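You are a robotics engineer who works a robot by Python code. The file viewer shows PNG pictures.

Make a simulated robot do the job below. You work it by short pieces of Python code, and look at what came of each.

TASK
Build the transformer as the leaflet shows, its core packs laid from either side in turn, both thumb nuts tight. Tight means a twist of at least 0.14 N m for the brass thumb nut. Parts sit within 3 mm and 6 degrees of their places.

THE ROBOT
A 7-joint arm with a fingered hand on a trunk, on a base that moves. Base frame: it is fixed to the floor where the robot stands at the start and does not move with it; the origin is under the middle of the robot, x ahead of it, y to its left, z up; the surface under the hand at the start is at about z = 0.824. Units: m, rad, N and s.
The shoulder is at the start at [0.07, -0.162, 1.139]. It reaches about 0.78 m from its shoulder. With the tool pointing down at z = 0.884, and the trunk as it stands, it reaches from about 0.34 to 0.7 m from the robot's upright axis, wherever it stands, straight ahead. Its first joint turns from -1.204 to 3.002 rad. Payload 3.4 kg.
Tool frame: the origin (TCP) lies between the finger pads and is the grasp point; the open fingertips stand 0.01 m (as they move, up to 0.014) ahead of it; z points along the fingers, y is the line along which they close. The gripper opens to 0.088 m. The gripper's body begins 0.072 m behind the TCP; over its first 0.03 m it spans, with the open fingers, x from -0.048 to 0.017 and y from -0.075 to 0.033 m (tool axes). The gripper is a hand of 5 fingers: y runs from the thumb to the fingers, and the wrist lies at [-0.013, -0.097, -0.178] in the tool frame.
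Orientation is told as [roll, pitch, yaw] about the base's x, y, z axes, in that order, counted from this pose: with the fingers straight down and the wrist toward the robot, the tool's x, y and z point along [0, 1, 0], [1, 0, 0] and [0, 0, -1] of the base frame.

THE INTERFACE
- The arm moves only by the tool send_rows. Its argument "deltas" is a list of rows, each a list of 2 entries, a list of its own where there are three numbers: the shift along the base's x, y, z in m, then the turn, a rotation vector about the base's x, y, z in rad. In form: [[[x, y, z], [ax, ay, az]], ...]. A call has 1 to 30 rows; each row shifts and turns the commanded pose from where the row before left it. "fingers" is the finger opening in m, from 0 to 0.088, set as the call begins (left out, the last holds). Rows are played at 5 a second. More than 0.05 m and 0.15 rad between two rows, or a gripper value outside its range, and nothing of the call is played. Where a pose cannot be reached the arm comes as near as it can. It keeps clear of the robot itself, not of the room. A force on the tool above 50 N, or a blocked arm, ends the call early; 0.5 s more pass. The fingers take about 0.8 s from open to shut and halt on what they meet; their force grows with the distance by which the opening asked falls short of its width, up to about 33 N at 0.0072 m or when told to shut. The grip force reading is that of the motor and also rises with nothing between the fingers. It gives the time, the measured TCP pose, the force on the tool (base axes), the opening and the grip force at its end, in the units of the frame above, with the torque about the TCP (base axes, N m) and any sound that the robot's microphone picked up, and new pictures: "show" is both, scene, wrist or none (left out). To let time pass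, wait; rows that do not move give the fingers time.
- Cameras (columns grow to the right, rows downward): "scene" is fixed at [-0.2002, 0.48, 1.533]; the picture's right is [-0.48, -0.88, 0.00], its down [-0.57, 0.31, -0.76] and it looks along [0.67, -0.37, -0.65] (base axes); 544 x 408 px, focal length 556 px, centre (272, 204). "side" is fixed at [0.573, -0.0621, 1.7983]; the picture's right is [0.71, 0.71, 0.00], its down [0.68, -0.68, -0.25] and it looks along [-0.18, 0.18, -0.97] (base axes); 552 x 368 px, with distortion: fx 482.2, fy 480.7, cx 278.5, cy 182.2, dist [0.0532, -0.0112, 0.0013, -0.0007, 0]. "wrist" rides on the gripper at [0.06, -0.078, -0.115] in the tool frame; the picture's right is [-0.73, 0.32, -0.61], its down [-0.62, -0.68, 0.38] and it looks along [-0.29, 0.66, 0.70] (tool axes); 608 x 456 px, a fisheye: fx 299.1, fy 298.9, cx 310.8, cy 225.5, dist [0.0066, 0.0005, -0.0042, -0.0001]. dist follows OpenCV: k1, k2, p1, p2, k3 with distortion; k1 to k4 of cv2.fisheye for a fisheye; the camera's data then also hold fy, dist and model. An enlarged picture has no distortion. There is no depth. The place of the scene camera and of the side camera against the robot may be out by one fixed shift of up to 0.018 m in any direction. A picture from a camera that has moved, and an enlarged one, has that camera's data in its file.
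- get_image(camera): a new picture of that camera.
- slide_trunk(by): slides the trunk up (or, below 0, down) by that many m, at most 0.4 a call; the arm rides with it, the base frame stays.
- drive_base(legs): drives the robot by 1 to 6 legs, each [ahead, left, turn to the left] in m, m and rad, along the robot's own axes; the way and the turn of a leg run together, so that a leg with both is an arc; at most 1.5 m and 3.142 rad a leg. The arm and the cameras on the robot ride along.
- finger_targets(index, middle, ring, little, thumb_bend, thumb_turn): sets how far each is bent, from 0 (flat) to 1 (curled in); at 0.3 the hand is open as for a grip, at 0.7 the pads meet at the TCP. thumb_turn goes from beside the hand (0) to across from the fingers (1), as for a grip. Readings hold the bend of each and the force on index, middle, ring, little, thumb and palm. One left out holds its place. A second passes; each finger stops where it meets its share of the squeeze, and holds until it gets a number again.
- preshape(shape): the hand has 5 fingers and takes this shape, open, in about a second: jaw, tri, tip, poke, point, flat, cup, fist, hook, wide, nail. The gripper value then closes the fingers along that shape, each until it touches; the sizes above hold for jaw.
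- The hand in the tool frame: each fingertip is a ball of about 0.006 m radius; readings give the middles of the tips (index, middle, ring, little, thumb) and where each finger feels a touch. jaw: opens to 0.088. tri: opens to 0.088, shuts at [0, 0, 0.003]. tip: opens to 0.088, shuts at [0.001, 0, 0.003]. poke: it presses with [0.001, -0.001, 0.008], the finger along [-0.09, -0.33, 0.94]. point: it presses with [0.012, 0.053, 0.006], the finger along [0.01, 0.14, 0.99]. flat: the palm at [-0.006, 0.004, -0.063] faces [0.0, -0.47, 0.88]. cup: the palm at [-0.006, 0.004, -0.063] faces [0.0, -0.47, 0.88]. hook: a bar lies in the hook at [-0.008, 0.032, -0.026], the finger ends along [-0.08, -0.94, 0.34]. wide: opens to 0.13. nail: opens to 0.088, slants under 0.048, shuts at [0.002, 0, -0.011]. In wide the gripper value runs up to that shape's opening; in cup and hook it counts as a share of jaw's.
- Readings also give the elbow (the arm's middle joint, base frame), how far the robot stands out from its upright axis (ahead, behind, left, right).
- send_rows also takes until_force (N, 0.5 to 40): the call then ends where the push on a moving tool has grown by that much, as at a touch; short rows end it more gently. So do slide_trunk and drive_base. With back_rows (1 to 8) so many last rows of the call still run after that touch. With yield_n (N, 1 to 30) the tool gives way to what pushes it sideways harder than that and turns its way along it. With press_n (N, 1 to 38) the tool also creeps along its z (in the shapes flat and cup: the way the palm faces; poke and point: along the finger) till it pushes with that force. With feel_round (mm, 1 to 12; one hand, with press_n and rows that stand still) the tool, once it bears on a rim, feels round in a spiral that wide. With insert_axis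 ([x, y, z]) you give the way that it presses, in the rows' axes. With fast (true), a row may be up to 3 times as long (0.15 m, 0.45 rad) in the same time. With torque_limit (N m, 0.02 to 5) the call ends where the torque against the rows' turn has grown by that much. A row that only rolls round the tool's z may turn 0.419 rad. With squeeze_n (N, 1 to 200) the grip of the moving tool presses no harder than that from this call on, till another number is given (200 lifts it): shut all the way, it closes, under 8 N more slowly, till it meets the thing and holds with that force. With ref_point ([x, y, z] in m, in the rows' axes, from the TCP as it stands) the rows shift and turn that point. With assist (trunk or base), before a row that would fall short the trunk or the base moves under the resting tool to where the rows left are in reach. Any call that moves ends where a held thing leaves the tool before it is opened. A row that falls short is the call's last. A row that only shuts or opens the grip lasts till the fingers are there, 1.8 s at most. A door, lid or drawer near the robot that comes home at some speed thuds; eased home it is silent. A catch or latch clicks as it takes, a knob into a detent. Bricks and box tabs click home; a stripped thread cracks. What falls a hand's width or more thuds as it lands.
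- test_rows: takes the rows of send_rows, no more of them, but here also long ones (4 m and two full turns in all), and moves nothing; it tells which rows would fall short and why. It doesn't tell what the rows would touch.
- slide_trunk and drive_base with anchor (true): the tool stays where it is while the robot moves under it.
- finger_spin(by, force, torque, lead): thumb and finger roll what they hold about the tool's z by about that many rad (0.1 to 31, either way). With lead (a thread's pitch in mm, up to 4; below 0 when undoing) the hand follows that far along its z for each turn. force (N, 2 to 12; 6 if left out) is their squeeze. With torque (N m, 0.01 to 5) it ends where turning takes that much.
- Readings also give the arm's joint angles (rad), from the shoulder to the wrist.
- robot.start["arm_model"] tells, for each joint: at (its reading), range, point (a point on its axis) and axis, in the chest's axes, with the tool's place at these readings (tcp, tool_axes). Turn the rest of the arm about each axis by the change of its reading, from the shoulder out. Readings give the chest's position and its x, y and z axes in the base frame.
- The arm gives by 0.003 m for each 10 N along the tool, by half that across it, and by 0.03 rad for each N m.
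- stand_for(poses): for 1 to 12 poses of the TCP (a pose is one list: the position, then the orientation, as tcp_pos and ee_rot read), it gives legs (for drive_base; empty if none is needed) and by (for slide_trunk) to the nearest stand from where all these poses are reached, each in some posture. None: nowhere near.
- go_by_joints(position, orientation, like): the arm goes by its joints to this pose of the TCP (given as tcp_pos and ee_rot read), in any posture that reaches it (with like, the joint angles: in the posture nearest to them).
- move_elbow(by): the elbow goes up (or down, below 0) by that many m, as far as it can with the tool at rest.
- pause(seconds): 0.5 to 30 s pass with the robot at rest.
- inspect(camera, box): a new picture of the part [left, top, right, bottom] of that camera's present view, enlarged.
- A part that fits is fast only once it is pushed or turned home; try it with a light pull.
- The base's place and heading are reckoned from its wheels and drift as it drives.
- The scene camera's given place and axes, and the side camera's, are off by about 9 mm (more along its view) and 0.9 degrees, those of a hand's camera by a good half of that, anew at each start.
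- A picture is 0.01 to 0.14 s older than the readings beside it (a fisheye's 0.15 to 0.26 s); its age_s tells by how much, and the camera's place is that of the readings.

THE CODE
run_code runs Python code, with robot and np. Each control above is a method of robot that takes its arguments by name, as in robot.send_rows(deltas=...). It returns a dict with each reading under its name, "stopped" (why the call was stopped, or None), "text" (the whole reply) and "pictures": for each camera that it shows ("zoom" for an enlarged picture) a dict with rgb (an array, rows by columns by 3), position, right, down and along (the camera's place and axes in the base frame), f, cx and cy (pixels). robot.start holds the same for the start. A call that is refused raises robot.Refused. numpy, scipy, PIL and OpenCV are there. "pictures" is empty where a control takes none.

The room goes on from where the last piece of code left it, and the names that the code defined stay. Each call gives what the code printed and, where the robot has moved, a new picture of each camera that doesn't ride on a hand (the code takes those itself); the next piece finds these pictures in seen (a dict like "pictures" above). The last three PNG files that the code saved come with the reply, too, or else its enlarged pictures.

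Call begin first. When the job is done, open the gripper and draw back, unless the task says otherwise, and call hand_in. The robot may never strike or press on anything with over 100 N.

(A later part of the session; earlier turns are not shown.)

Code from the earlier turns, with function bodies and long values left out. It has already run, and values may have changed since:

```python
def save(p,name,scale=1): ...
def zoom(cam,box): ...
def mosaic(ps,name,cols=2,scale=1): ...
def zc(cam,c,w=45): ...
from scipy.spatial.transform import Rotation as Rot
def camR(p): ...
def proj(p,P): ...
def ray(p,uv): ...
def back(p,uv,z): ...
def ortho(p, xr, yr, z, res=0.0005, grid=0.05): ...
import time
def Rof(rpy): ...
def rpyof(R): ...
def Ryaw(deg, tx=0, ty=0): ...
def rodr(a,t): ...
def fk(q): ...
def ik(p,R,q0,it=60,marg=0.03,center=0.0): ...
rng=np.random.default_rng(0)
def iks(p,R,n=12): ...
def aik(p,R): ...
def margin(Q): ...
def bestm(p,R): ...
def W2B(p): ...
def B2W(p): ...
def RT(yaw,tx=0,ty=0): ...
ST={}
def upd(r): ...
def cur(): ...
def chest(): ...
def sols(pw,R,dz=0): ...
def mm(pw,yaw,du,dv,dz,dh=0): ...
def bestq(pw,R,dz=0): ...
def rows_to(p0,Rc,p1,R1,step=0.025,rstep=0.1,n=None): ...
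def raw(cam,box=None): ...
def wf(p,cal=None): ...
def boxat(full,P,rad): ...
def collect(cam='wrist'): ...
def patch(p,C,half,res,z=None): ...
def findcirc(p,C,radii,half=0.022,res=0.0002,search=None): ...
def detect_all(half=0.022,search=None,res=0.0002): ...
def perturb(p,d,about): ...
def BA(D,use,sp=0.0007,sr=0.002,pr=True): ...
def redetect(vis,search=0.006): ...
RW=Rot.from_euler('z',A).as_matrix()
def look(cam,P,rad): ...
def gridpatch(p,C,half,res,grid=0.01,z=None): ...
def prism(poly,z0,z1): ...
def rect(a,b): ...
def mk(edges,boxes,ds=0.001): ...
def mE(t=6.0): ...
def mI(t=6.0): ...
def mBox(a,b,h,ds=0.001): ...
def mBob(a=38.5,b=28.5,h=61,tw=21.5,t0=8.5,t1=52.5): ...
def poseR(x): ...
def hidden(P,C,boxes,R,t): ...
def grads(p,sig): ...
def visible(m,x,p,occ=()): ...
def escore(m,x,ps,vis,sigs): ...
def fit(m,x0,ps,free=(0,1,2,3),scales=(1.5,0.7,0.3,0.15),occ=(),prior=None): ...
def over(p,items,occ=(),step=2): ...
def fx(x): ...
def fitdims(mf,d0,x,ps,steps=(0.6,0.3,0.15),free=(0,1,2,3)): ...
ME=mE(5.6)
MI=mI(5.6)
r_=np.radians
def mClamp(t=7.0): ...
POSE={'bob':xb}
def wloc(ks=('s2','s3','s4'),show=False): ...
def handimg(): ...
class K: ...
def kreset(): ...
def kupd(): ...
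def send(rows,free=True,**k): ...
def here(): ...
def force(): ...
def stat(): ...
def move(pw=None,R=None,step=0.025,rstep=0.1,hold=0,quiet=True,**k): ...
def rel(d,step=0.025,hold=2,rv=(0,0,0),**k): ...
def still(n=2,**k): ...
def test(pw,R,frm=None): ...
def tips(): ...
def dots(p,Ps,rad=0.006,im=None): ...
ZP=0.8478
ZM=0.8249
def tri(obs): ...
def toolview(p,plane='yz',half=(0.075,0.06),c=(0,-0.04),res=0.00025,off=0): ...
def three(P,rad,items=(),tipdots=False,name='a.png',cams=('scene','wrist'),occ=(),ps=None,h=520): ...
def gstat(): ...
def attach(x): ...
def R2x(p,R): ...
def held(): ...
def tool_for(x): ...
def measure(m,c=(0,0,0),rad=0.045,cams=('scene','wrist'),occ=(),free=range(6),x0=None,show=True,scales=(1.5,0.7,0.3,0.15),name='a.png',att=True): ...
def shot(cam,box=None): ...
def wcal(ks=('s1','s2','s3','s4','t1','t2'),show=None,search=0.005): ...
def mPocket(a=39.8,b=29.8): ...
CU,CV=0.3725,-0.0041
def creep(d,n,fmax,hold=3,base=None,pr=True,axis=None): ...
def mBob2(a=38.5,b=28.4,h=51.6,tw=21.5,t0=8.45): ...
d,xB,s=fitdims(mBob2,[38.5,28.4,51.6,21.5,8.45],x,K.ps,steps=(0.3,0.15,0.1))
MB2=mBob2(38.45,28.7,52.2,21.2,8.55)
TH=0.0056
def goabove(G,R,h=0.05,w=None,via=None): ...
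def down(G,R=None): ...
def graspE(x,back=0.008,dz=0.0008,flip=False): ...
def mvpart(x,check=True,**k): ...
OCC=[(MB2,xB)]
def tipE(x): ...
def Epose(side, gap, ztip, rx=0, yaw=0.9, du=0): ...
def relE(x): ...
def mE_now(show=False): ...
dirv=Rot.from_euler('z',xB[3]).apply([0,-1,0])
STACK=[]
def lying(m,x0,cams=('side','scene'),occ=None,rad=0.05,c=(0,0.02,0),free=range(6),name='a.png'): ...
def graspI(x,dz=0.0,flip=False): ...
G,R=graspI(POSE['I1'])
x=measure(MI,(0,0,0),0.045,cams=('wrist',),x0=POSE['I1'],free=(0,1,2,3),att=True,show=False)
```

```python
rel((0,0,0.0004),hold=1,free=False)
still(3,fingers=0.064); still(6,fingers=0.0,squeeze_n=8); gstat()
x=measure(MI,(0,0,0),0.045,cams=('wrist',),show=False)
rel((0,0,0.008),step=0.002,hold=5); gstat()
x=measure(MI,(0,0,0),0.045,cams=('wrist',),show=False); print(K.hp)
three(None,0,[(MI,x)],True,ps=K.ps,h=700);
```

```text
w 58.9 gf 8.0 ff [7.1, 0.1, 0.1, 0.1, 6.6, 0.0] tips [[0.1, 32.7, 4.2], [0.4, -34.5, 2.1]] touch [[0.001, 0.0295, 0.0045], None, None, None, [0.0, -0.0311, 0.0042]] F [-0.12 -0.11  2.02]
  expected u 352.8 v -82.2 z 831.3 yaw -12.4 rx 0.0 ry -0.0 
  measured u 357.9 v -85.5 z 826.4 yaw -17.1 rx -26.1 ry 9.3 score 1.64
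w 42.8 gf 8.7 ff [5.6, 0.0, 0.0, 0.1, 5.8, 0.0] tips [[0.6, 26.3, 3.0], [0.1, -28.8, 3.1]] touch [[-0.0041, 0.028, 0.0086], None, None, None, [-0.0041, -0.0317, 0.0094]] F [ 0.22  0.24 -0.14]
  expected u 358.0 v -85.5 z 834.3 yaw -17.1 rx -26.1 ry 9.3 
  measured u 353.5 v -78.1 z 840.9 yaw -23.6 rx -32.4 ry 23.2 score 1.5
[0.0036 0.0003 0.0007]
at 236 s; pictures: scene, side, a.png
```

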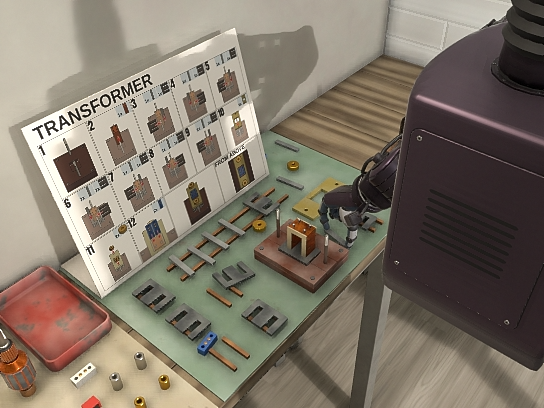

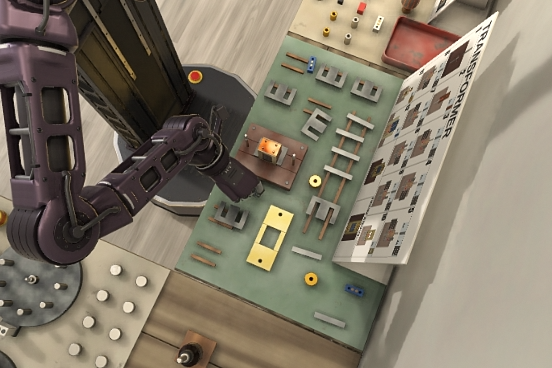

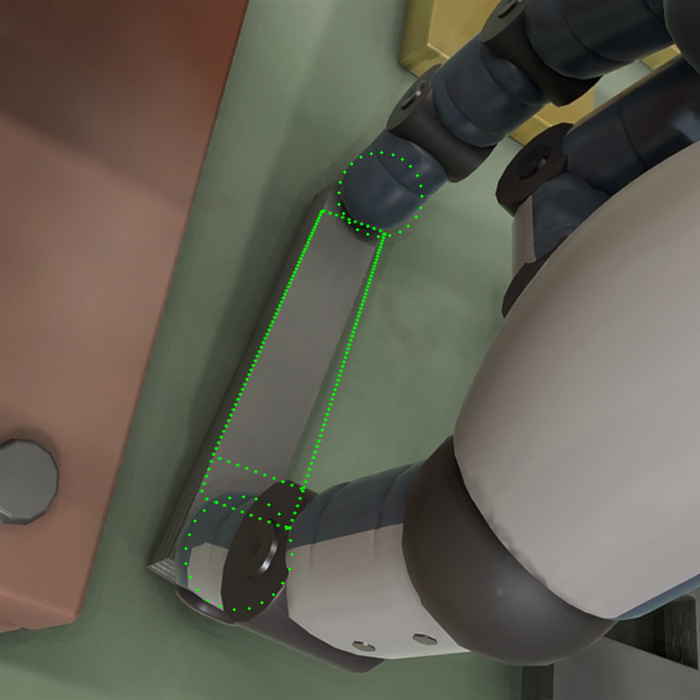

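```python
x0=POSE['I1'].copy(); x0[2]+=0.002
x=measure(MI,(0,0,0),0.045,cams=('wrist','scene'),x0=x0,free=(0,1,2,3),occ=[(mBox(128,104,23),np.array([CU,CV,ZP,0,0,0]))],att=False); still(5); gstat()
```

```text
expected u 351.9 v -81.6 z 832.2 yaw -12.3 rx 0.0 ry 0.0 
  measured u 351.4 v -82.0 z 831.1 yaw -12.1 rx 0.0 ry 0.0 score 1.2
w 42.8 gf 7.7 ff [5.7, 0.1, 0.0, 0.0, 5.7, 0.0] tips [[0.6, 26.3, 3.0], [0.1, -28.8, 3.1]] touch [[-0.0039, 0.028, 0.0092], None, None, None, [-0.004, -0.0318, 0.0096]] F [ 0.22 -0.19 -0.27]
at 237 s; pictures: scene, side, a.png
```

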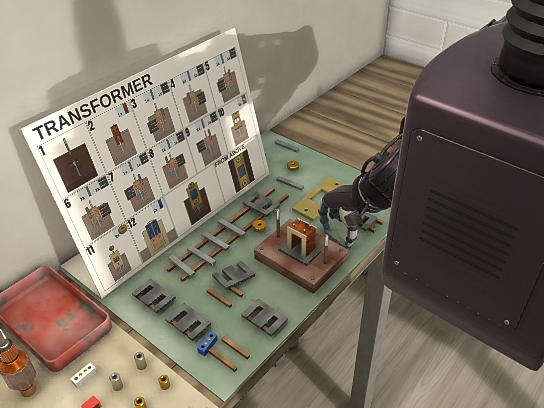

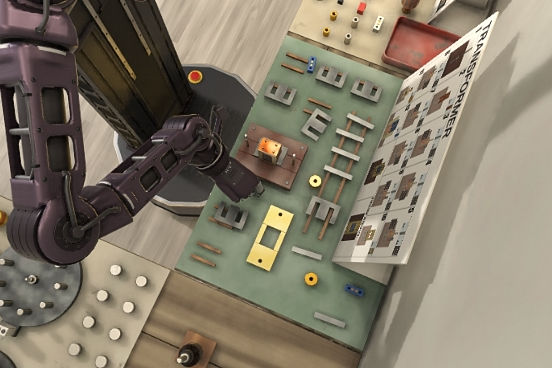

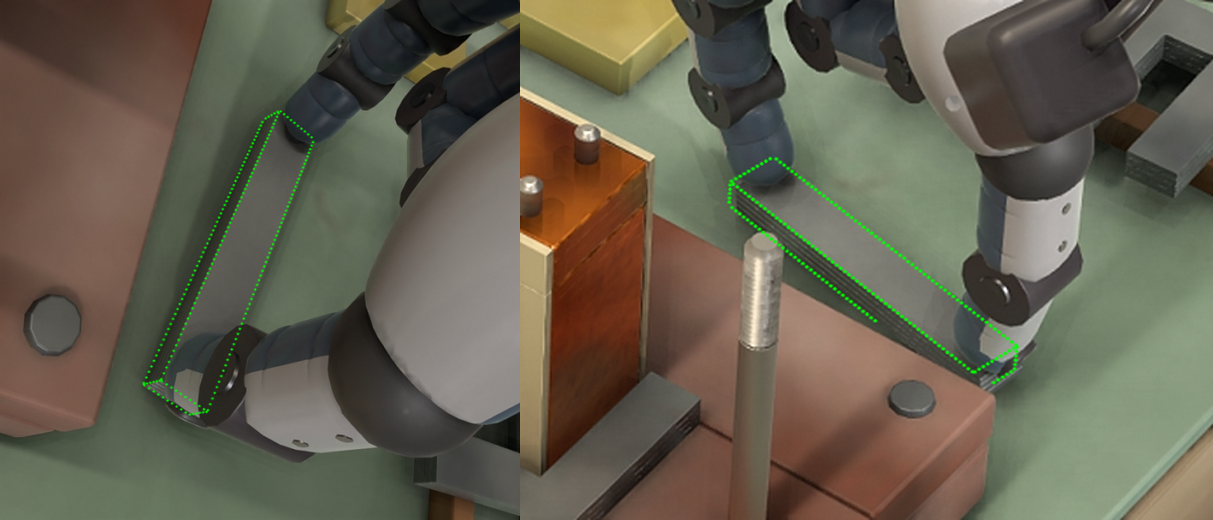

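```python
still(5,fingers=0.07); gstat(); rel((0,0,0.04),step=0.008,hold=0)
move((0.40,-0.08,0.96),RT(0)); 
G,R=graspI(POSE['I4'],dz=0.0003); goabove(G,R,0.12,w=0.071); goabove(G,R,0.04); down(G)
def mI_now(x0=None,free=(0,1,2,3),cams=('wrist','scene'),show=True,**k):
    return measure(MI,(0,0,0),0.045,cams=cams,x0=x0,free=free,show=show,**k)
x=mI_now(POSE['I4'],cams=('wrist',),show=False); print(K.hp); three(None,0,[(MI,x)],True,ps=K.ps,h=600);
```

```text
w 72.0 gf 0.1 ff [0.1, 0.0, 0.1, 0.0, 0.1, 0.1] tips [[0.5, 41.2, 3.3], [0.8, -41.9, 2.9]] touch None F [-0.25 -0.   -0.2 ]
cmd [513.3  20.  837.4] read [513.2  21.3 837.4] F [ 0.1 -0.2 -0.2] w 72.0 gf 0.0 q [ 1.12  0.65 -1.82  1.71  0.37 -1.    1.56] trunk 1.259
  expected u 512.8 v 19.8 z 837.1 yaw -0.0 rx 0.0 ry 0.0 
  measured u 516.8 v 17.4 z 833.9 yaw 0.2 rx 0.0 ry 0.0 score 1.69
[-0.0026  0.0035  0.0035]
at 249 s; pictures: scene, side, a.png
```

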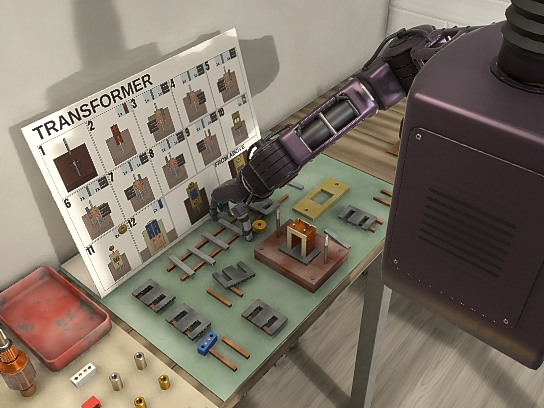

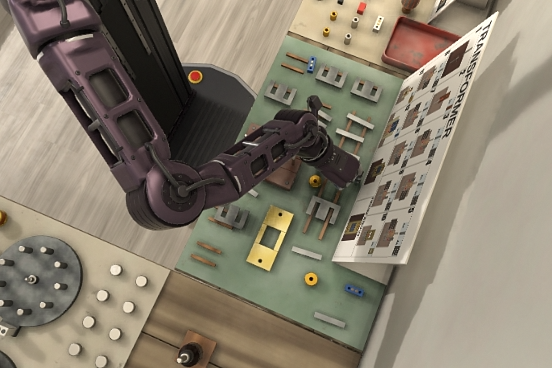

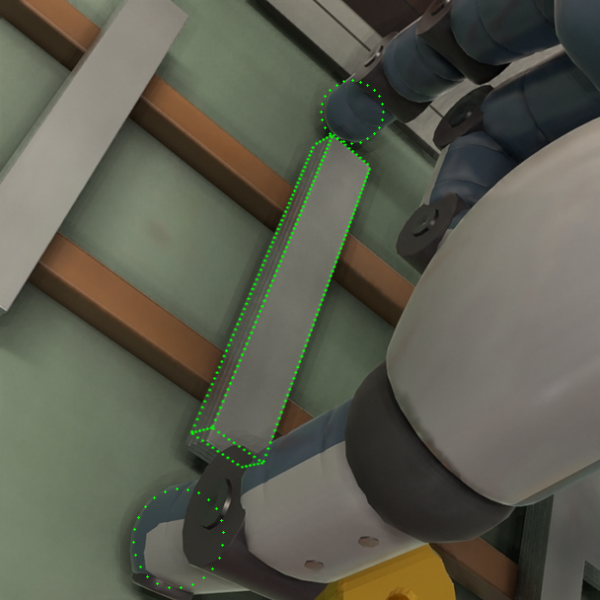

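```python
PRI=np.array([0.0006]*3+[r_(1.5),r_(6),r_(1.5)])
def measure(m,c=(0,0,0),rad=0.045,cams=('scene','wrist'),occ=(),free=range(6),x0=None,show=True,scales=(1.5,0.7,0.3,0.15),name='a.png',att=True,prior=None):
    x0=held() if x0 is None else np.array(x0,float); ps=[look(cm,x0[:3]+poseR(x0)@np.array(c),rad) for cm in cams]; K.ps=ps
    x,s=fit(m,x0,ps,free=free,occ=occ,scales=scales,prior=prior); print('  expected',fx(x0),'\n  measured',fx(x),'score',round(s,2))
    if att: attach(x)
    if show: three(None,0,[(m,x)],ps=ps,occ=occ,name=name)
    return x
x=mI_now(POSE['I4'],cams=('wrist',),show=False,prior=PRI); print(K.hp)
still(3,fingers=0.064); still(6,fingers=0.0,squeeze_n=8); gstat()
rel((0,0,0.010),step=0.0025,hold=4); gstat()
x=mI_now(free=range(6),prior=PRI*2); print(K.hp)
```

```text
expected u 512.8 v 19.8 z 837.1 yaw -0.0 rx 0.0 ry 0.0 
  measured u 512.9 v 19.5 z 837.8 yaw 0.2 rx 0.0 ry 0.0 score 1.83
[-0.0005 -0.0003 -0.0004]
w 57.4 gf 8.0 ff [6.5, 0.0, 0.0, 0.0, 6.6, 0.0] tips [[0.5, 31.8, 2.8], [0.0, -35.7, 3.0]] touch [[0.0002, 0.0277, 0.0028], None, None, None, [0.0004, -0.0324, 0.0023]] F [-0.24 -0.18 -0.03]
w 57.4 gf 7.4 ff [6.6, 0.0, 0.0, 0.0, 6.6, 0.0] tips [[0.5, 31.8, 2.8], [0.0, -35.7, 3.0]] touch [[0.0005, 0.0271, 0.0033], None, None, None, [0.0007, -0.0323, 0.0029]] F [ 0.04  0.19 -0.31]
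  expected u 512.9 v 19.6 z 847.9 yaw 0.2 rx 0.0 ry 0.0 
  measured u 515.2 v 18.9 z 845.5 yaw -2.2 rx -22.8 ry 3.2 score 1.25
[-0.0011  0.0019  0.002 ]
at 255 s; pictures: scene, side, a.png
```

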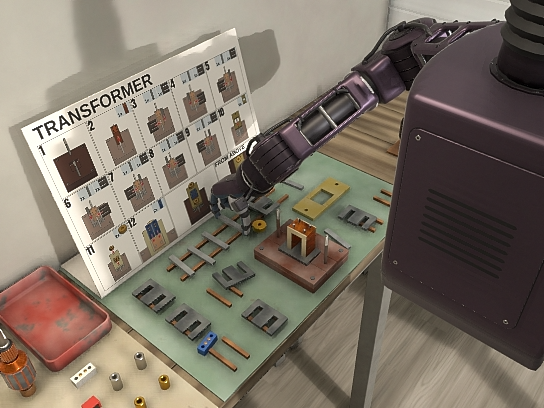

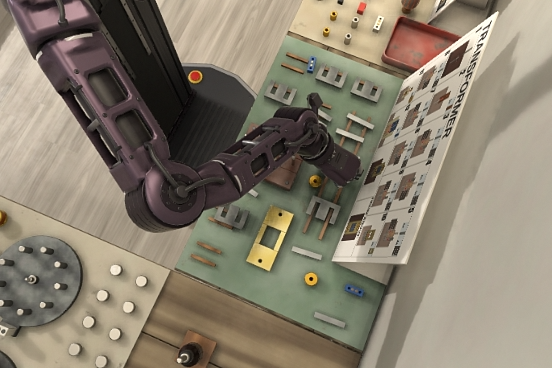

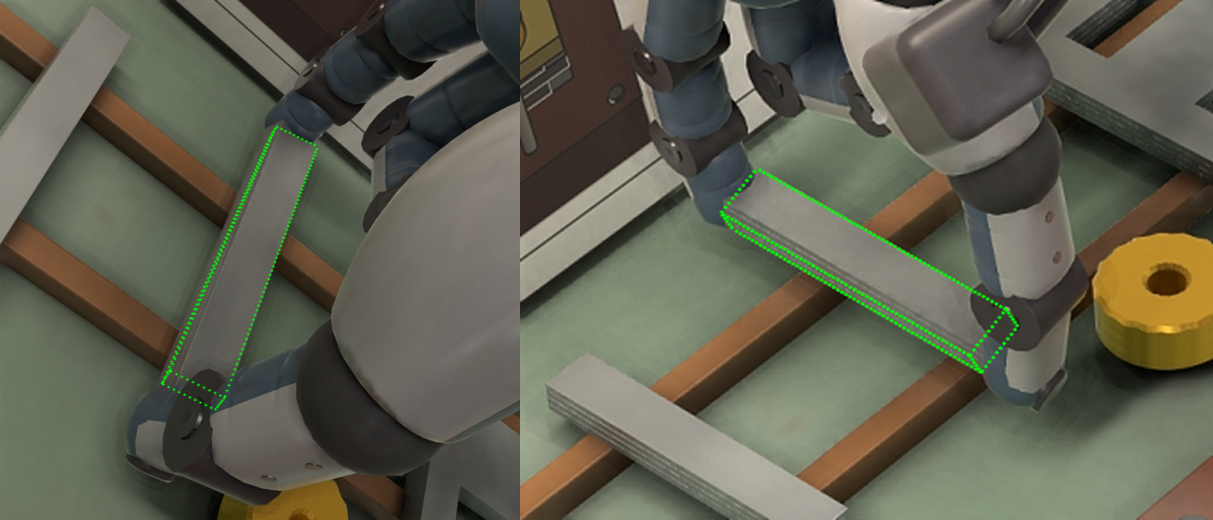

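```python
def mfit(m,x0,ps,free=range(6),occ=(),sd=(1.2,1.2,1.2,1.5,4,1.5),n=300,keep=4,prior=None):
    x0=np.array(x0,float); free=list(free); sdv=np.r_[np.array(sd[:3])*1e-3,np.radians(sd[3:])]; mask=np.zeros(6); mask[free]=1
    vis=[visible(m,x0,p,occ) for p in ps]; sigs=[round(max(0.8,0.5e-3*p['f']/np.linalg.norm(x0[:3]-p['position'])),1) for p in ps]
    X=x0+np.vstack([np.zeros(6),rng.normal(size=(n,6))*sdv*mask]); sc=np.array([escore(m,x,ps,vis,sigs) for x in X])-0.005*(((X-x0)/sdv)**2).sum(1)
    out=[]
    for i in list(np.argsort(-sc)[:keep])+[0]:
        x,s=fit(m,X[i],ps,free=free,occ=occ,scales=(0.5,0.25,0.13)); out.append((s-0.005*(((x-x0)/sdv)**2).sum(),s,x))
    out.sort(key=lambda o:-o[0]); return out[0][2],out[0][1]
def measure(m,c=(0,0,0),rad=0.045,cams=('scene','wrist'),occ=(),free=range(6),x0=None,show=True,name='a.png',att=True,sd=(1.2,1.2,1.2,1.5,4,1.5),**k):
    x0=held() if x0 is None else np.array(x0,float); ps=[look(cm,x0[:3]+poseR(x0)@np.array(c),rad) for cm in cams]; K.ps=ps
    x,s=mfit(m,x0,ps,free=free,occ=occ,sd=sd); print('  expected',fx(x0),'\n  measured',fx(x),'score',round(s,2))
    if att: attach(x)
    if show: three(None,0,[(m,x)],ps=ps,occ=occ,name=name)
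    return x
def touchy():
    t=ST.get('touch'); return (t[0][1]+t[4][1])/2
K.hp=np.array([-0.0003,touchy(),-0.0003]); K.hR=Ryaw(0).T
t=time.time(); x=mI_now(free=range(6)); print(K.hp,time.time()-t)
```

```text
expected u 510.7 v 19.7 z 847.8 yaw -0.0 rx 0.0 ry 0.0 
  measured u 512.6 v 19.4 z 847.7 yaw -0.8 rx 0.3 ry 1.6 score 1.5
[-0.0006 -0.0006 -0.0002] 13.313438415527344
at 255 s; pictures: a.png
```

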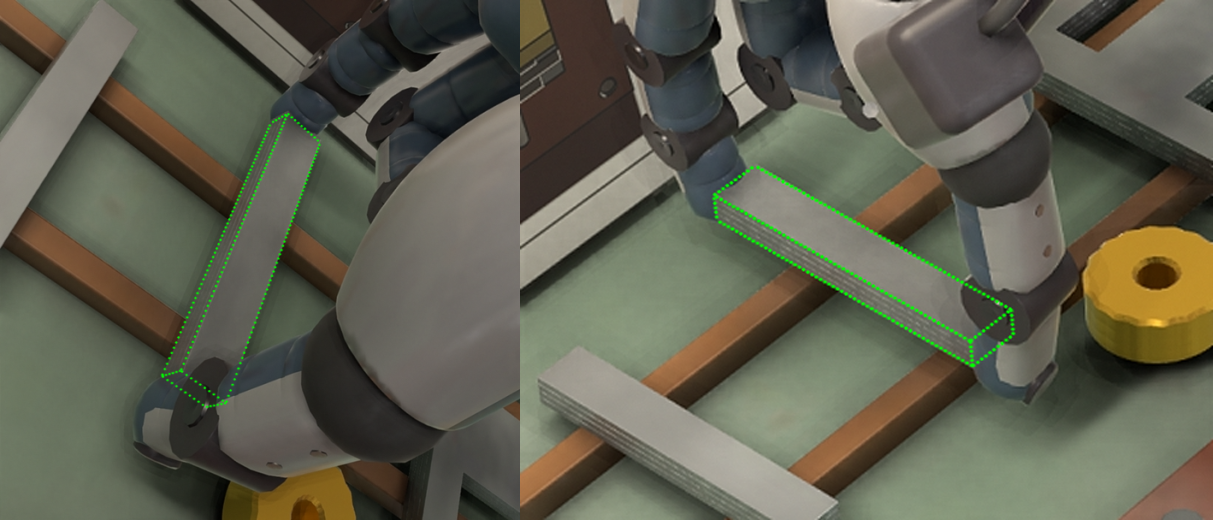

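```python
def Ipose(side,out,ztop,yaw=0.8,du=0):
    c=np.array([CU+du,CV,ztop])+Rot.from_euler('z',r_(yaw)).apply([0,side*(0.020+out),0])
    return np.r_[c,r_(yaw+(180 if side>0 else 0)),0,0]
rel((0,0,0.04),step=0.012,hold=0); mvpart([0.49,-0.03,0.935,0]); mvpart([0.43,-0.06,0.935,0])
mvpart(Ipose(-1,0.03,0.92)); mvpart(Ipose(-1,0.02,0.868),step=0.012,hold=4,quiet=False)
OCC=[(MB2,xB)]+STACK
wcal(); x=mI_now(free=range(6),occ=OCC); print(K.hp)
```

```text
cmd [373.7 -43.4 867.9] read [373.5 -42.9 868.6] F [ 0.1 -0.2 -0.6] w 57.5 gf 7.6 q [ 1.04  1.05 -1.94  2.28  0.05 -1.17  1.69] trunk 1.26
  wcal ['s1', 's3', 's4', 't2'] res [0.06 0.09 0.21 0.09] tool true-cmd [-0.9   0.51  0.24] [-0.13  0.    0.11]
  expected u 373.0 v -44.0 z 868.1 yaw 0.8 rx 0.0 ry 0.0 
  measured u 372.8 v -43.2 z 868.5 yaw 0.7 rx 0.8 ry 0.0 score 1.56
[ 0.0002 -0.0009 -0.0007]
at 261 s; pictures: scene, side, a.png
```

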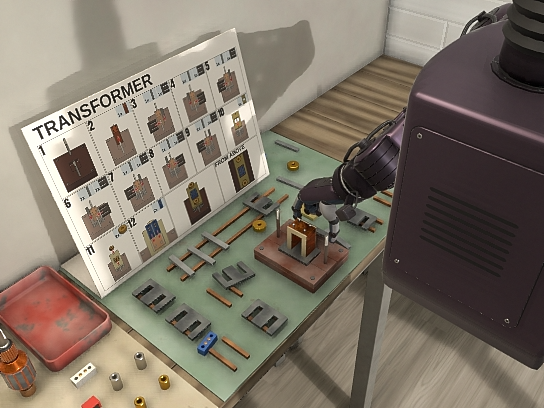

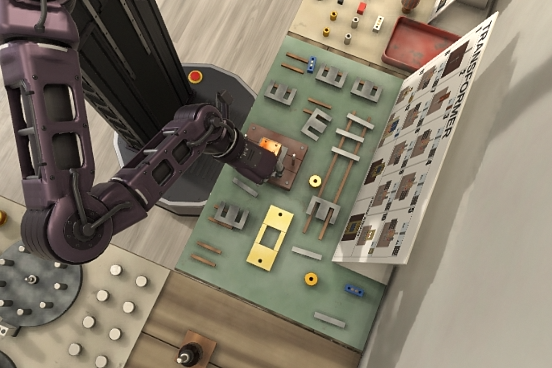

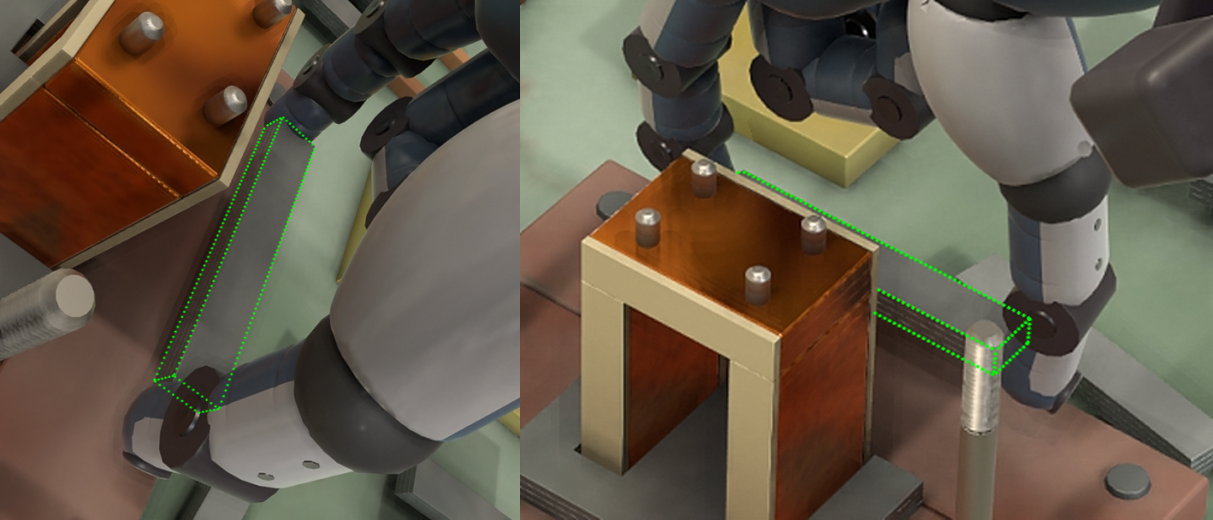

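```python
p,R=tool_for(Ipose(-1,0.006,0.86)); p[2]=0.8600; move(p,R,step=0.005,hold=4)
creep(Rot.from_euler('z',r_(0.8)).apply([0,0.002,0]),3,1.2)
print(fx(held()))
creep((0,0,-0.0007),4,0.9); 
if force()[2]>0.5: rel((0,0,0.0007),hold=1,free=False)
still(3,fingers=0.0,squeeze_n=1.5); gstat()
still(5,fingers=0.066); gstat()
rel((0,-0.003,0.010),step=0.004,hold=0); rel((0,-0.02,0.06),step=0.015,hold=0)
move((0.42,-0.12,0.96),RT(20),hold=3,quiet=False)
wcal(); x=lying(MI,Ipose(-1,0,ZP+0.0062),cams=('side','scene','wrist'),c=(0,0,0),rad=0.045)
```

```text
[373.7 -28.3 860. ] dF [ 0.  -0.5 -0.2] ff [6.5, 6.4]
    [373.7 -26.3 860. ] dF [ 0.1 -0.2  0.3] ff [6.5, 6.5]
    [373.7 -24.3 860. ] dF [ 0.  -0.1 -0.3] ff [6.5, 6.5]
u 372.8 v -24.2 z 860.6 yaw 0.8 rx 0.0 ry -0.0
    [373.7 -24.3 859.3] dF [0.4 0.2 0.1] ff [6.5, 6.5]
    [373.7 -24.3 858.6] dF [ 0.3 -0.2  0.2] ff [6.4, 6.5]
    [373.7 -24.3 857.9] dF [ 0.6 -0.3  2.4] ff [6.5, 8.6]
w 57.7 gf 2.0 ff [1.4, 0.0, 0.0, 0.1, 1.6, 0.1] tips [[0.2, 33.1, 2.8], [-1.0, -36.1, 3.1]] touch [[0.0003, 0.029, 0.0032], None, None, None, [-0.0004, -0.0305, 0.0025]] F [ 0.2  -0.04  0.56]
w 65.6 gf 0.0 ff [0.0, 0.0, 0.1, 0.1, 0.0, 0.0] tips [[-0.3, 38.2, 3.5], [-0.5, -39.9, 2.7]] touch None F [-0.07 -0.05 -0.1 ]
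cmd [ 420.2 -120.   960.1] read [ 422.  -119.5  961.2] F [ 0.  -0.2  0.2] w 65.6 gf 0.1 q [ 1.43  1.38 -1.9   2.19  0.78 -0.69  0.79] trunk 1.26
  wcal ['s1', 's2', 's3', 's4', 't1', 't2'] res [0.06 0.26 0.03 0.12 0.04 0.03] tool true-cmd [1.69 0.53 1.78] [-0.02 -0.16  0.01]
  expected u 372.8 v -24.1 z 854.0 yaw 0.8 rx 0.0 ry 0.0 
  measured u 372.9 v -24.1 z 854.2 yaw 0.5 rx 0.1 ry 0.1 score 2.23
at 276 s; pictures: scene, side, a.png
```

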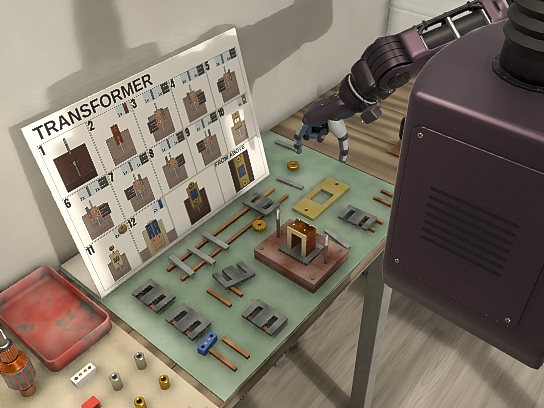

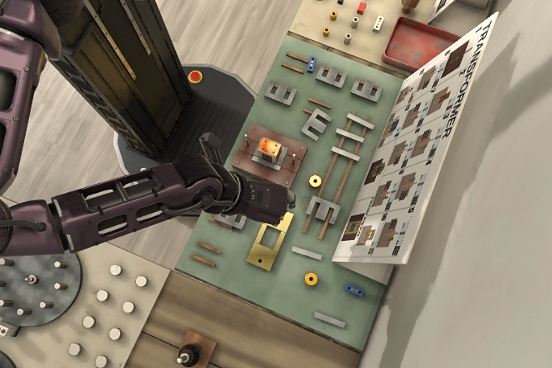

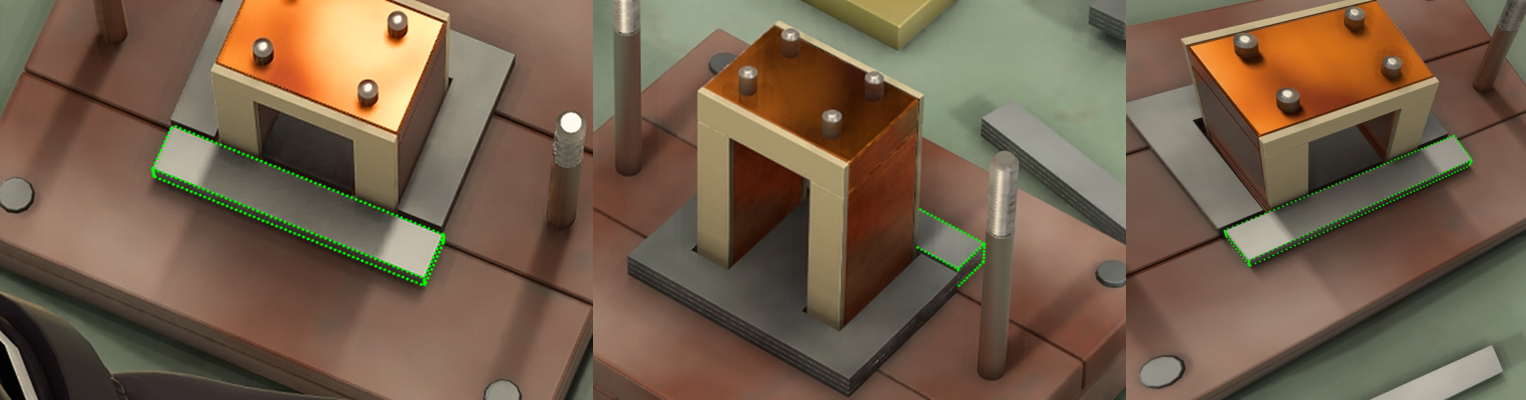

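```python
STACK.append((MI,x)); ZL=[ZP,0.8542]
def pickE(x0,back=0.0095,sq=17,flip=False,h=0.05):
    G,R=graspE(x0,back=back,dz=0.0003,flip=flip); goabove(G,R,h,w=0.071); down(G)
    x=measure(ME,(0,0.02,0),0.045,cams=('wrist',),x0=x0,free=(0,1,2,3),show=False,sd=(0.8,0.8,0.8,0.5,1,1))
    d=x[:3]-x0[:3]
    if np.abs(d).max()>0.0009: print('  adjust',(d*1e3).round(1)); rel(np.clip(d,-0.002,0.002)*0.8,hold=2); attach(x)
    still(3,fingers=0.066); still(7,fingers=0.0,squeeze_n=sq)
    if ST['stopped']: still(4,fingers=0.0,squeeze_n=sq)
    gstat(); rel((0,0,0.014),step=0.003,hold=4); gstat()
    x0=held(); x0[4]+=r_(-7)
    x=measure(ME,(0,0.02,0),0.045,cams=('wrist',),x0=x0,sd=(1.2,1.2,1.5,1.2,6,1.2)); print(K.hp); return x
x=pickE(POSE['E2'])
```

```text
cmd [ 351.4 -156.3  837.6] read [ 351.  -156.3  837.1] F [-0.   0.   0.1] w 71.2 gf 0.0 q [ 1.06  1.35 -2.04  2.12 -0.08 -0.71  1.68] trunk 1.256
  expected u 351.3 v -165.9 z 837.4 yaw 2.2 rx -0.1 ry -0.1 
  measured u 353.0 v -166.3 z 837.4 yaw 2.0 rx -0.1 ry -0.1 score 1.67
  adjust [ 1.7 -0.4  0. ]
w 53.2 gf 17.0 ff [16.4, 0.0, 0.1, 0.1, 16.3, 0.0] tips [[0.4, 32.2, 2.7], [0.0, -34.1, 3.2]] touch [[0.0002, 0.0284, 0.0033], None, None, None, [0.0, -0.0313, 0.0021]] F [ 0.04  0.02 -0.11]
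w 52.9 gf 17.2 ff [16.1, 0.0, 0.1, 0.1, 16.2, 0.0] tips [[0.4, 32.2, 2.7], [1.3, -33.6, 2.6]] touch [[-0.0003, 0.0286, 0.0033], None, None, None, [0.001, -0.0312, 0.0032]] F [ 0.21 -0.05 -0.95]
  expected u 352.9 v -166.1 z 851.4 yaw 2.0 rx -7.1 ry -0.1 
  measured u 352.7 v -164.9 z 852.5 yaw 1.5 rx -7.9 ry -0.5 score 1.64
[-0.0085 -0.0003 -0.001 ]
at 287 s; pictures: scene, side, a.png
```

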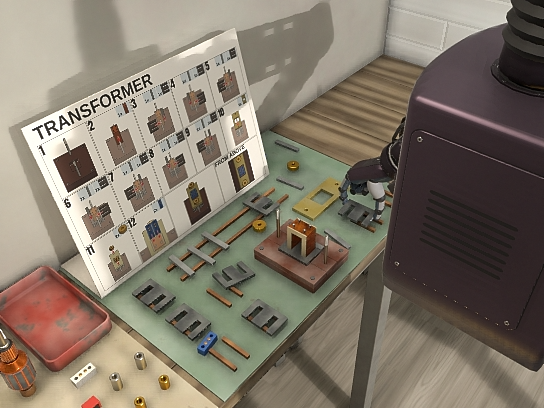

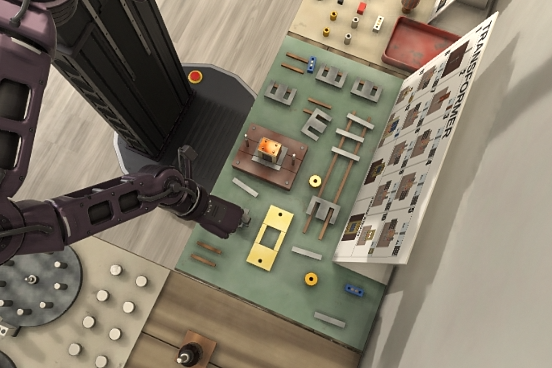

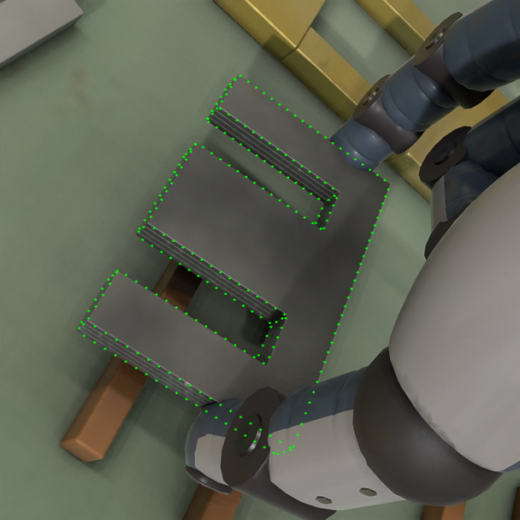

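```python
def relE(x):
    t=Rot.from_euler('z',-xB[3]).apply(tipE(x)-xB[:3]); b=Rot.from_euler('z',-xB[3]).apply(x[:3]-xB[:3])
    print(f'  tip: du {t[0]*1e3:.2f} dv {t[1]*1e3:.1f} over stack {(tipE(x)[2]-ZL[-1])*1e3:.1f} | back du {b[0]*1e3:.2f} dv {b[1]*1e3:.1f} underside {(x[2]-TH-ZL[-1])*1e3:.1f}'); return t
def mE_now(show=False,cams=('wrist',),sd=(0.8,0.8,0.8,0.7,2.5,0.7)):
    wcal(); x=measure(ME,(0,0.03,0),0.05,occ=OCC,cams=cams,show=False,sd=sd); t=relE(x)
    if show: three(None,0,[(ME,x),(MB2,xB)],ps=K.ps,occ=OCC,h=600)
    return x,t
OCC=[(MB2,xB)]+STACK
rel((0,0,0.035),step=0.012,hold=0)
mvpart(Epose(-1,0.03,0.885,rx=0,yaw=1.0),step=0.02)
mvpart(Epose(-1,0.008,ZL[-1]+0.005,rx=0,yaw=1.0),step=0.008,hold=4,quiet=False)
x,t=mE_now(sd=(1,1,1,1,4,1))
mvpart(Epose(-1,0.002,ZL[-1]+0.004,rx=-0.5,yaw=1.0),step=0.003,hold=4)
x,t=mE_now(True,cams=('wrist','scene'))
```

```text
cmd [374.  -57.9 865.1] read [375.  -59.1 865.8] F [ 0.  -0.3 -1. ] w 53.0 gf 16.9 q [ 1.08  1.17 -1.96  2.23  0.08 -0.89  1.71] trunk 1.259
  wcal ['s1', 's2', 's3', 's4', 't1', 't2'] res [0.11 0.2  0.11 0.29 0.11 0.1 ] tool true-cmd [-0.4  -1.09  0.06] [-0.47 -0.05  0.18]
  expected u 373.9 v -66.5 z 864.9 yaw 1.0 rx -0.0 ry -0.0 
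  measured u 373.5 v -67.7 z 865.2 yaw 1.5 rx -2.0 ry -0.1 score 1.77
  tip: du -0.72 dv -23.9 over stack 4.0 | back du -0.49 dv -63.7 underside 5.4
  wcal ['s1', 's2', 's3', 's4', 't1', 't2'] res [0.12 0.18 0.16 0.27 0.13 0.11] tool true-cmd [-1.23 -0.88 -0.63] [-0.26 -0.03  0.14]
  expected u 373.7 v -60.4 z 864.0 yaw 1.0 rx -0.5 ry 0.0 
  measured u 373.0 v -60.2 z 863.3 yaw 0.9 rx -0.7 ry -0.1 score 1.84
  tip: du -0.69 dv -16.3 over stack 3.0 | back du -0.90 dv -56.2 underside 3.5
at 293 s; pictures: scene, side, a.png
```

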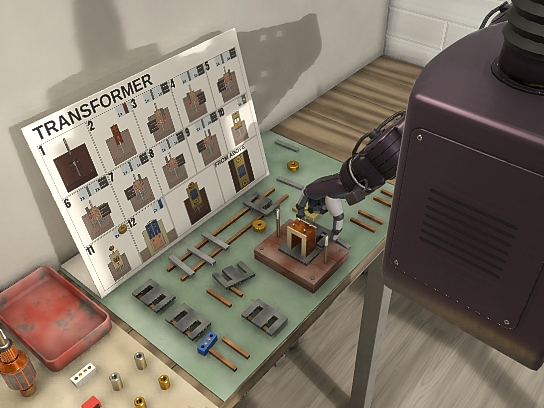

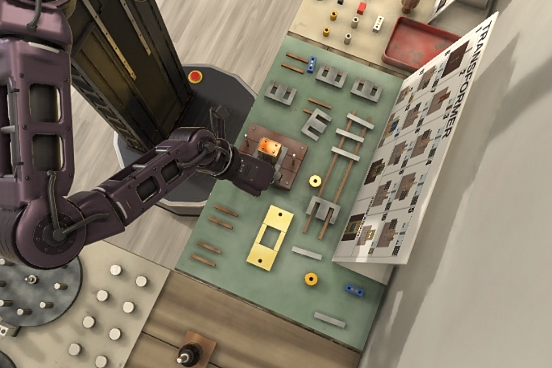

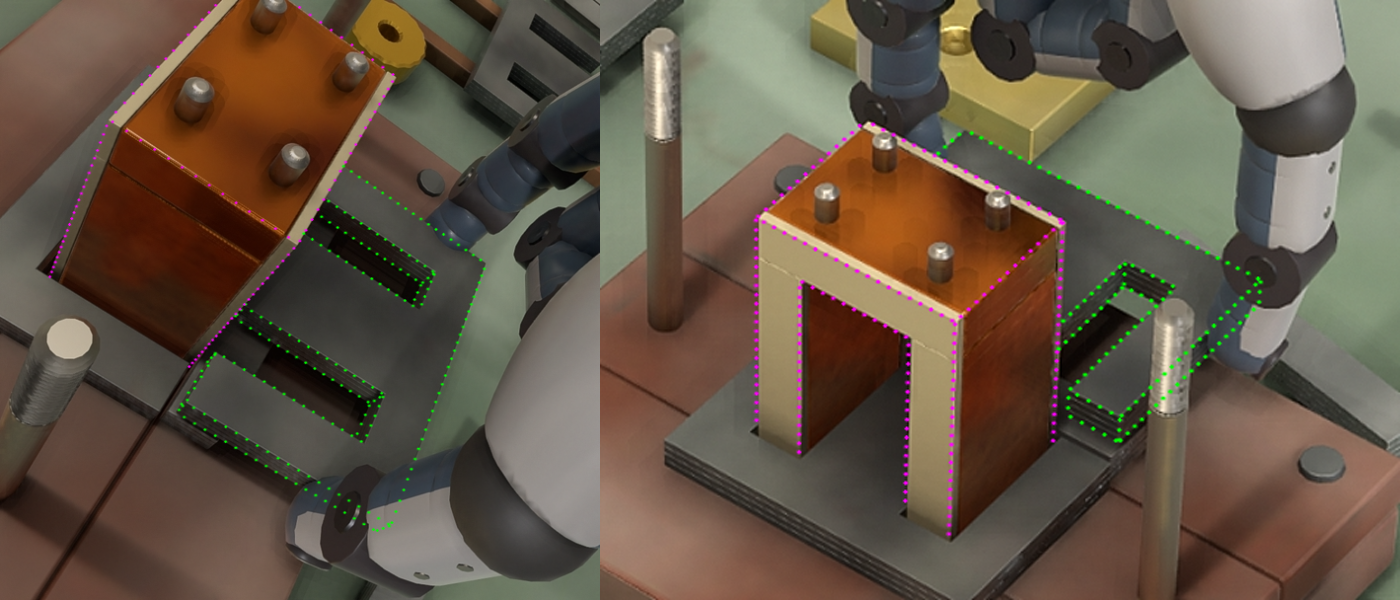

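```python
def bobfit(cams=('scene','wrist'),occ=None):
    global xB,OCC
    ps=[look(c,xB[:3]-[0,0,0.02],0.04) for c in cams]
    x,s=mfit(MB2,xB,ps,free=(0,1,3),occ=STACK if occ is None else occ,sd=(0.5,0.5,0.5,0.7,1,1),n=100,keep=2); print('  bobbin',fx(x),round(s,2)); xB=x; OCC=[(MB2,xB)]+STACK
bobfit(); t=relE(held())
```

```text
bobbin u 372.3 v -4.1 z 900.2 yaw 0.9 rx -0.3 ry -0.1 2.34
  tip: du -0.21 dv -16.2 over stack 3.0 | back du -0.20 dv -56.1 underside 3.5
at 293 s; pictures: 930_zoom.png, 932_zoom.png
```

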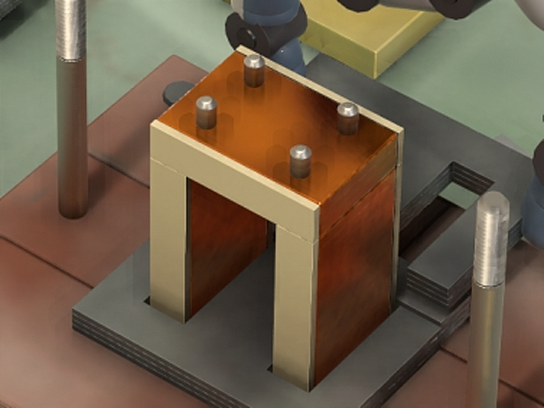

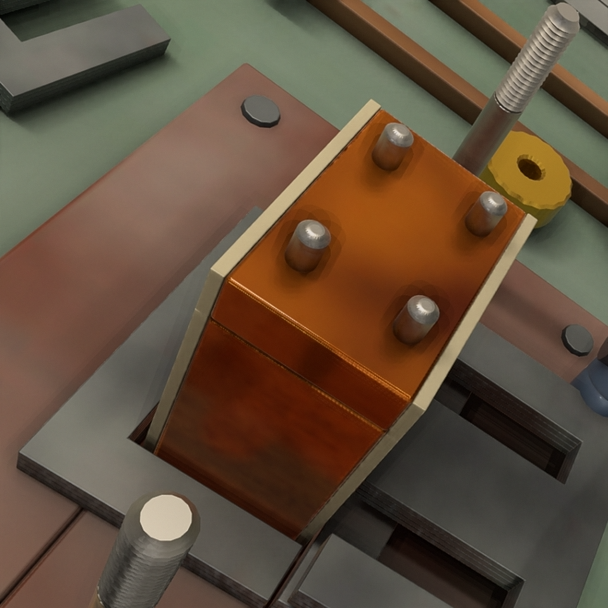

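```python
def slideE(side,t,fmax=1.6):
    dirv=Rot.from_euler('z',xB[3]).apply([0,-side,0])
    b=Rot.from_euler('z',-xB[3]).apply(held()[:3]-xB[:3]); togo=abs(b[1])-0.0248
    if creep(dirv*0.002,3,fmax): return False
    togo-=0.006; n=int(np.ceil(togo/0.004))
    return not creep(dirv*togo/n,n,fmax+0.6)
def release(w=0.066):
    still(3,fingers=0.0,squeeze_n=2); still(5,fingers=w); gstat()
rel((0.0002,0,0.0006),hold=2)
ok=slideE(-1,t); print(ok, fx(held()))
if ok:
    creep((0,0,-0.0006),3,1.0); release()
    rel((0,-0.004,0.012),step=0.004,hold=0); rel((0,-0.02,0.06),step=0.015,hold=0)
    move((0.42,-0.12,0.96),RT(20),hold=3,quiet=False)
    wcal(); x=lying(ME,[CU,CV-0.025,ZL[-1]+TH,r_(0.8),0,0],cams=('side','scene','wrist')); relE(x)
```

```text
[374.4 -48.8 864.6] dF [ 0.5 -0.2  0.1] ff [16.2, 16.3]
    [374.4 -46.8 864.6] dF [-0.1  0.3 -0.2] ff [16.2, 16.2]
    [374.4 -44.8 864.6] dF [ 0.1 -0.4 -0.2] ff [16.6, 16.6]
    [374.3 -41.2 864.6] dF [-0.4  0.5  0.6] ff [16.3, 16.4]
    [374.3 -37.5 864.6] dF [-0.3  0.3  0.6] ff [16.3, 16.6]
    [374.2 -33.9 864.6] dF [-0.6  0.3  0.1] ff [15.9, 16.5]
    [374.1 -30.2 864.6] dF [-0.3  0.7  0.5] ff [15.5, 15.6]
    [374.1 -26.6 864.6] dF [-0.1  0.5  0.2] ff [15.8, 15.7]
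    [374.  -23.  864.6] dF [-0.1  0.5  0.6] ff [15.8, 15.9]
    [374.  -19.3 864.6] dF [0.6 0.3 0.7] ff [15.8, 15.8]
True u 372.7 v -28.9 z 863.8 yaw 0.9 rx -0.7 ry -0.1
    [374.  -19.3 864. ] dF [-1.  -0.3 -0.5] ff [15.5, 15.9]
    [374.  -19.3 863.4] dF [-1.  -0.2 -0.1] ff [15.6, 16.1]
    [374.  -19.3 862.8] dF [-0.4 -0.1 -0.2] ff [15.9, 15.8]
w 65.7 gf 0.1 ff [0.0, 0.0, 0.0, 0.1, 0.0, 0.0] tips [[1.0, 39.5, 3.4], [-0.3, -40.1, 1.8]] touch None F [ 0.11 -0.05 -0.25]
cmd [ 419.9 -119.8  960.1] read [ 419.2 -118.4  960.6] F [ 0.  -0.2  0.2] w 65.7 gf 0.1 q [ 1.51  1.38 -1.99  2.19  0.78 -0.67  0.81] trunk 1.26
  wcal ['s1', 's2', 's3', 's4', 't1', 't2'] res [0.1  0.23 0.04 0.14 0.02 0.06] tool true-cmd [-0.97  1.4   1.01] [0.12 0.01 0.14]
  expected u 372.5 v -29.1 z 859.8 yaw 0.8 rx 0.0 ry 0.0 
  measured u 373.1 v -29.2 z 860.5 yaw 1.6 rx -0.4 ry 0.1 score 1.91
  tip: du -0.11 dv 14.9 over stack 0.4 | back du 0.42 dv -25.1 underside 0.7
at 312 s; pictures: scene, side, a.png
```

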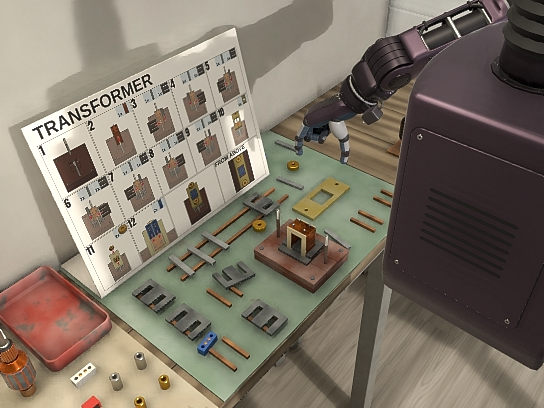

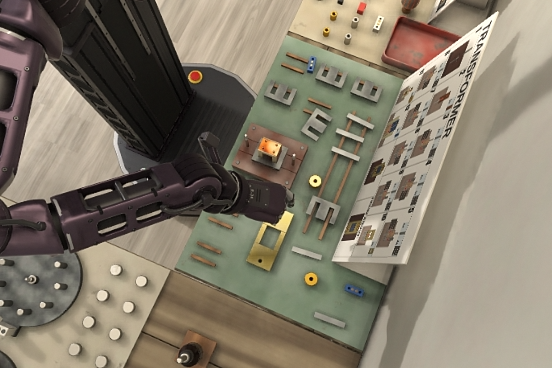

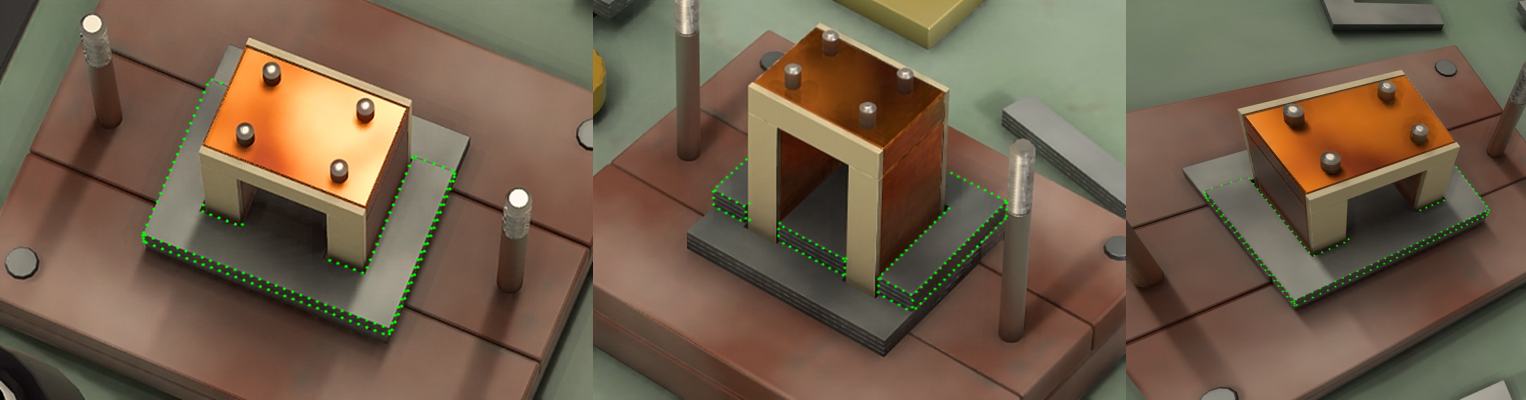

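```python
STACK.append((ME,x)); TH=0.006; ZL.append(0.8602); OCC=[(MB2,xB)]+STACK
ME=mE(5.8); MI=mI(5.8)
def pickI(x0,flip=False,h=0.04):
    G,R=graspI(x0,dz=0.0001,flip=flip); goabove(G,R,0.11,w=0.071); goabove(G,R,h); down(G)
    x=mI_now(x0,cams=('wrist',),show=False,sd=(0.6,0.6,0.6,0.5,1,1))
    d=x[:3]-x0[:3]
    if np.abs(d).max()>0.0009: print('  adjust',(d*1e3).round(1)); rel(np.clip(d,-0.002,0.002)*0.7,hold=2); attach(x)
    still(3,fingers=0.066); still(7,fingers=0.0,squeeze_n=8)
    if ST['stopped']: still(4,fingers=0.0,squeeze_n=8)
    gstat(); rel((0,0,0.012),step=0.003,hold=4); gstat()
    assert 0.053<ST['grip_width']<0.061
    x=mI_now(free=range(6)); print(K.hp); return x
move((0.44,-0.03,0.96),RT(10))
x=pickI(POSE['I5'])
```

```text
cmd [512.5  63.  837.4] read [512.8  62.5 838.8] F [0.3 0.  0. ] w 70.5 gf 0.0 q [ 1.14  0.53 -1.86  1.67  0.38 -1.06  1.62] trunk 1.265
  expected u 512.0 v 63.1 z 837.1 yaw 0.3 rx 0.0 ry 0.0 
  measured u 512.2 v 63.9 z 836.6 yaw 0.4 rx 0.0 ry 0.0 score 1.75
w 55.9 gf 8.4 ff [7.6, 0.0, 0.1, 0.0, 7.5, 0.0] tips [[0.7, 33.9, 3.5], [0.1, -32.2, 3.2]] touch [[0.0002, 0.0305, 0.0031], None, None, None, [-0.0004, -0.029, 0.0029]] F [-0.09 -0.13  0.07]
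w 55.0 gf 7.6 ff [7.3, 0.0, 0.0, 0.0, 7.3, 0.0] tips [[0.7, 33.9, 3.5], [0.1, -33.5, 2.3]] touch [[-0.0004, 0.0305, 0.0041], None, None, None, [-0.0001, -0.0293, 0.0015]] F [-0.06  0.08 -0.39]
  expected u 512.3 v 63.9 z 848.6 yaw 0.4 rx 0.0 ry 0.0 
  measured u 512.2 v 64.6 z 850.0 yaw -0.0 rx 0.1 ry 0.9 score 1.39
[ 0.0016 -0.0004 -0.0006]
at 325 s; pictures: scene, side, a.png
```

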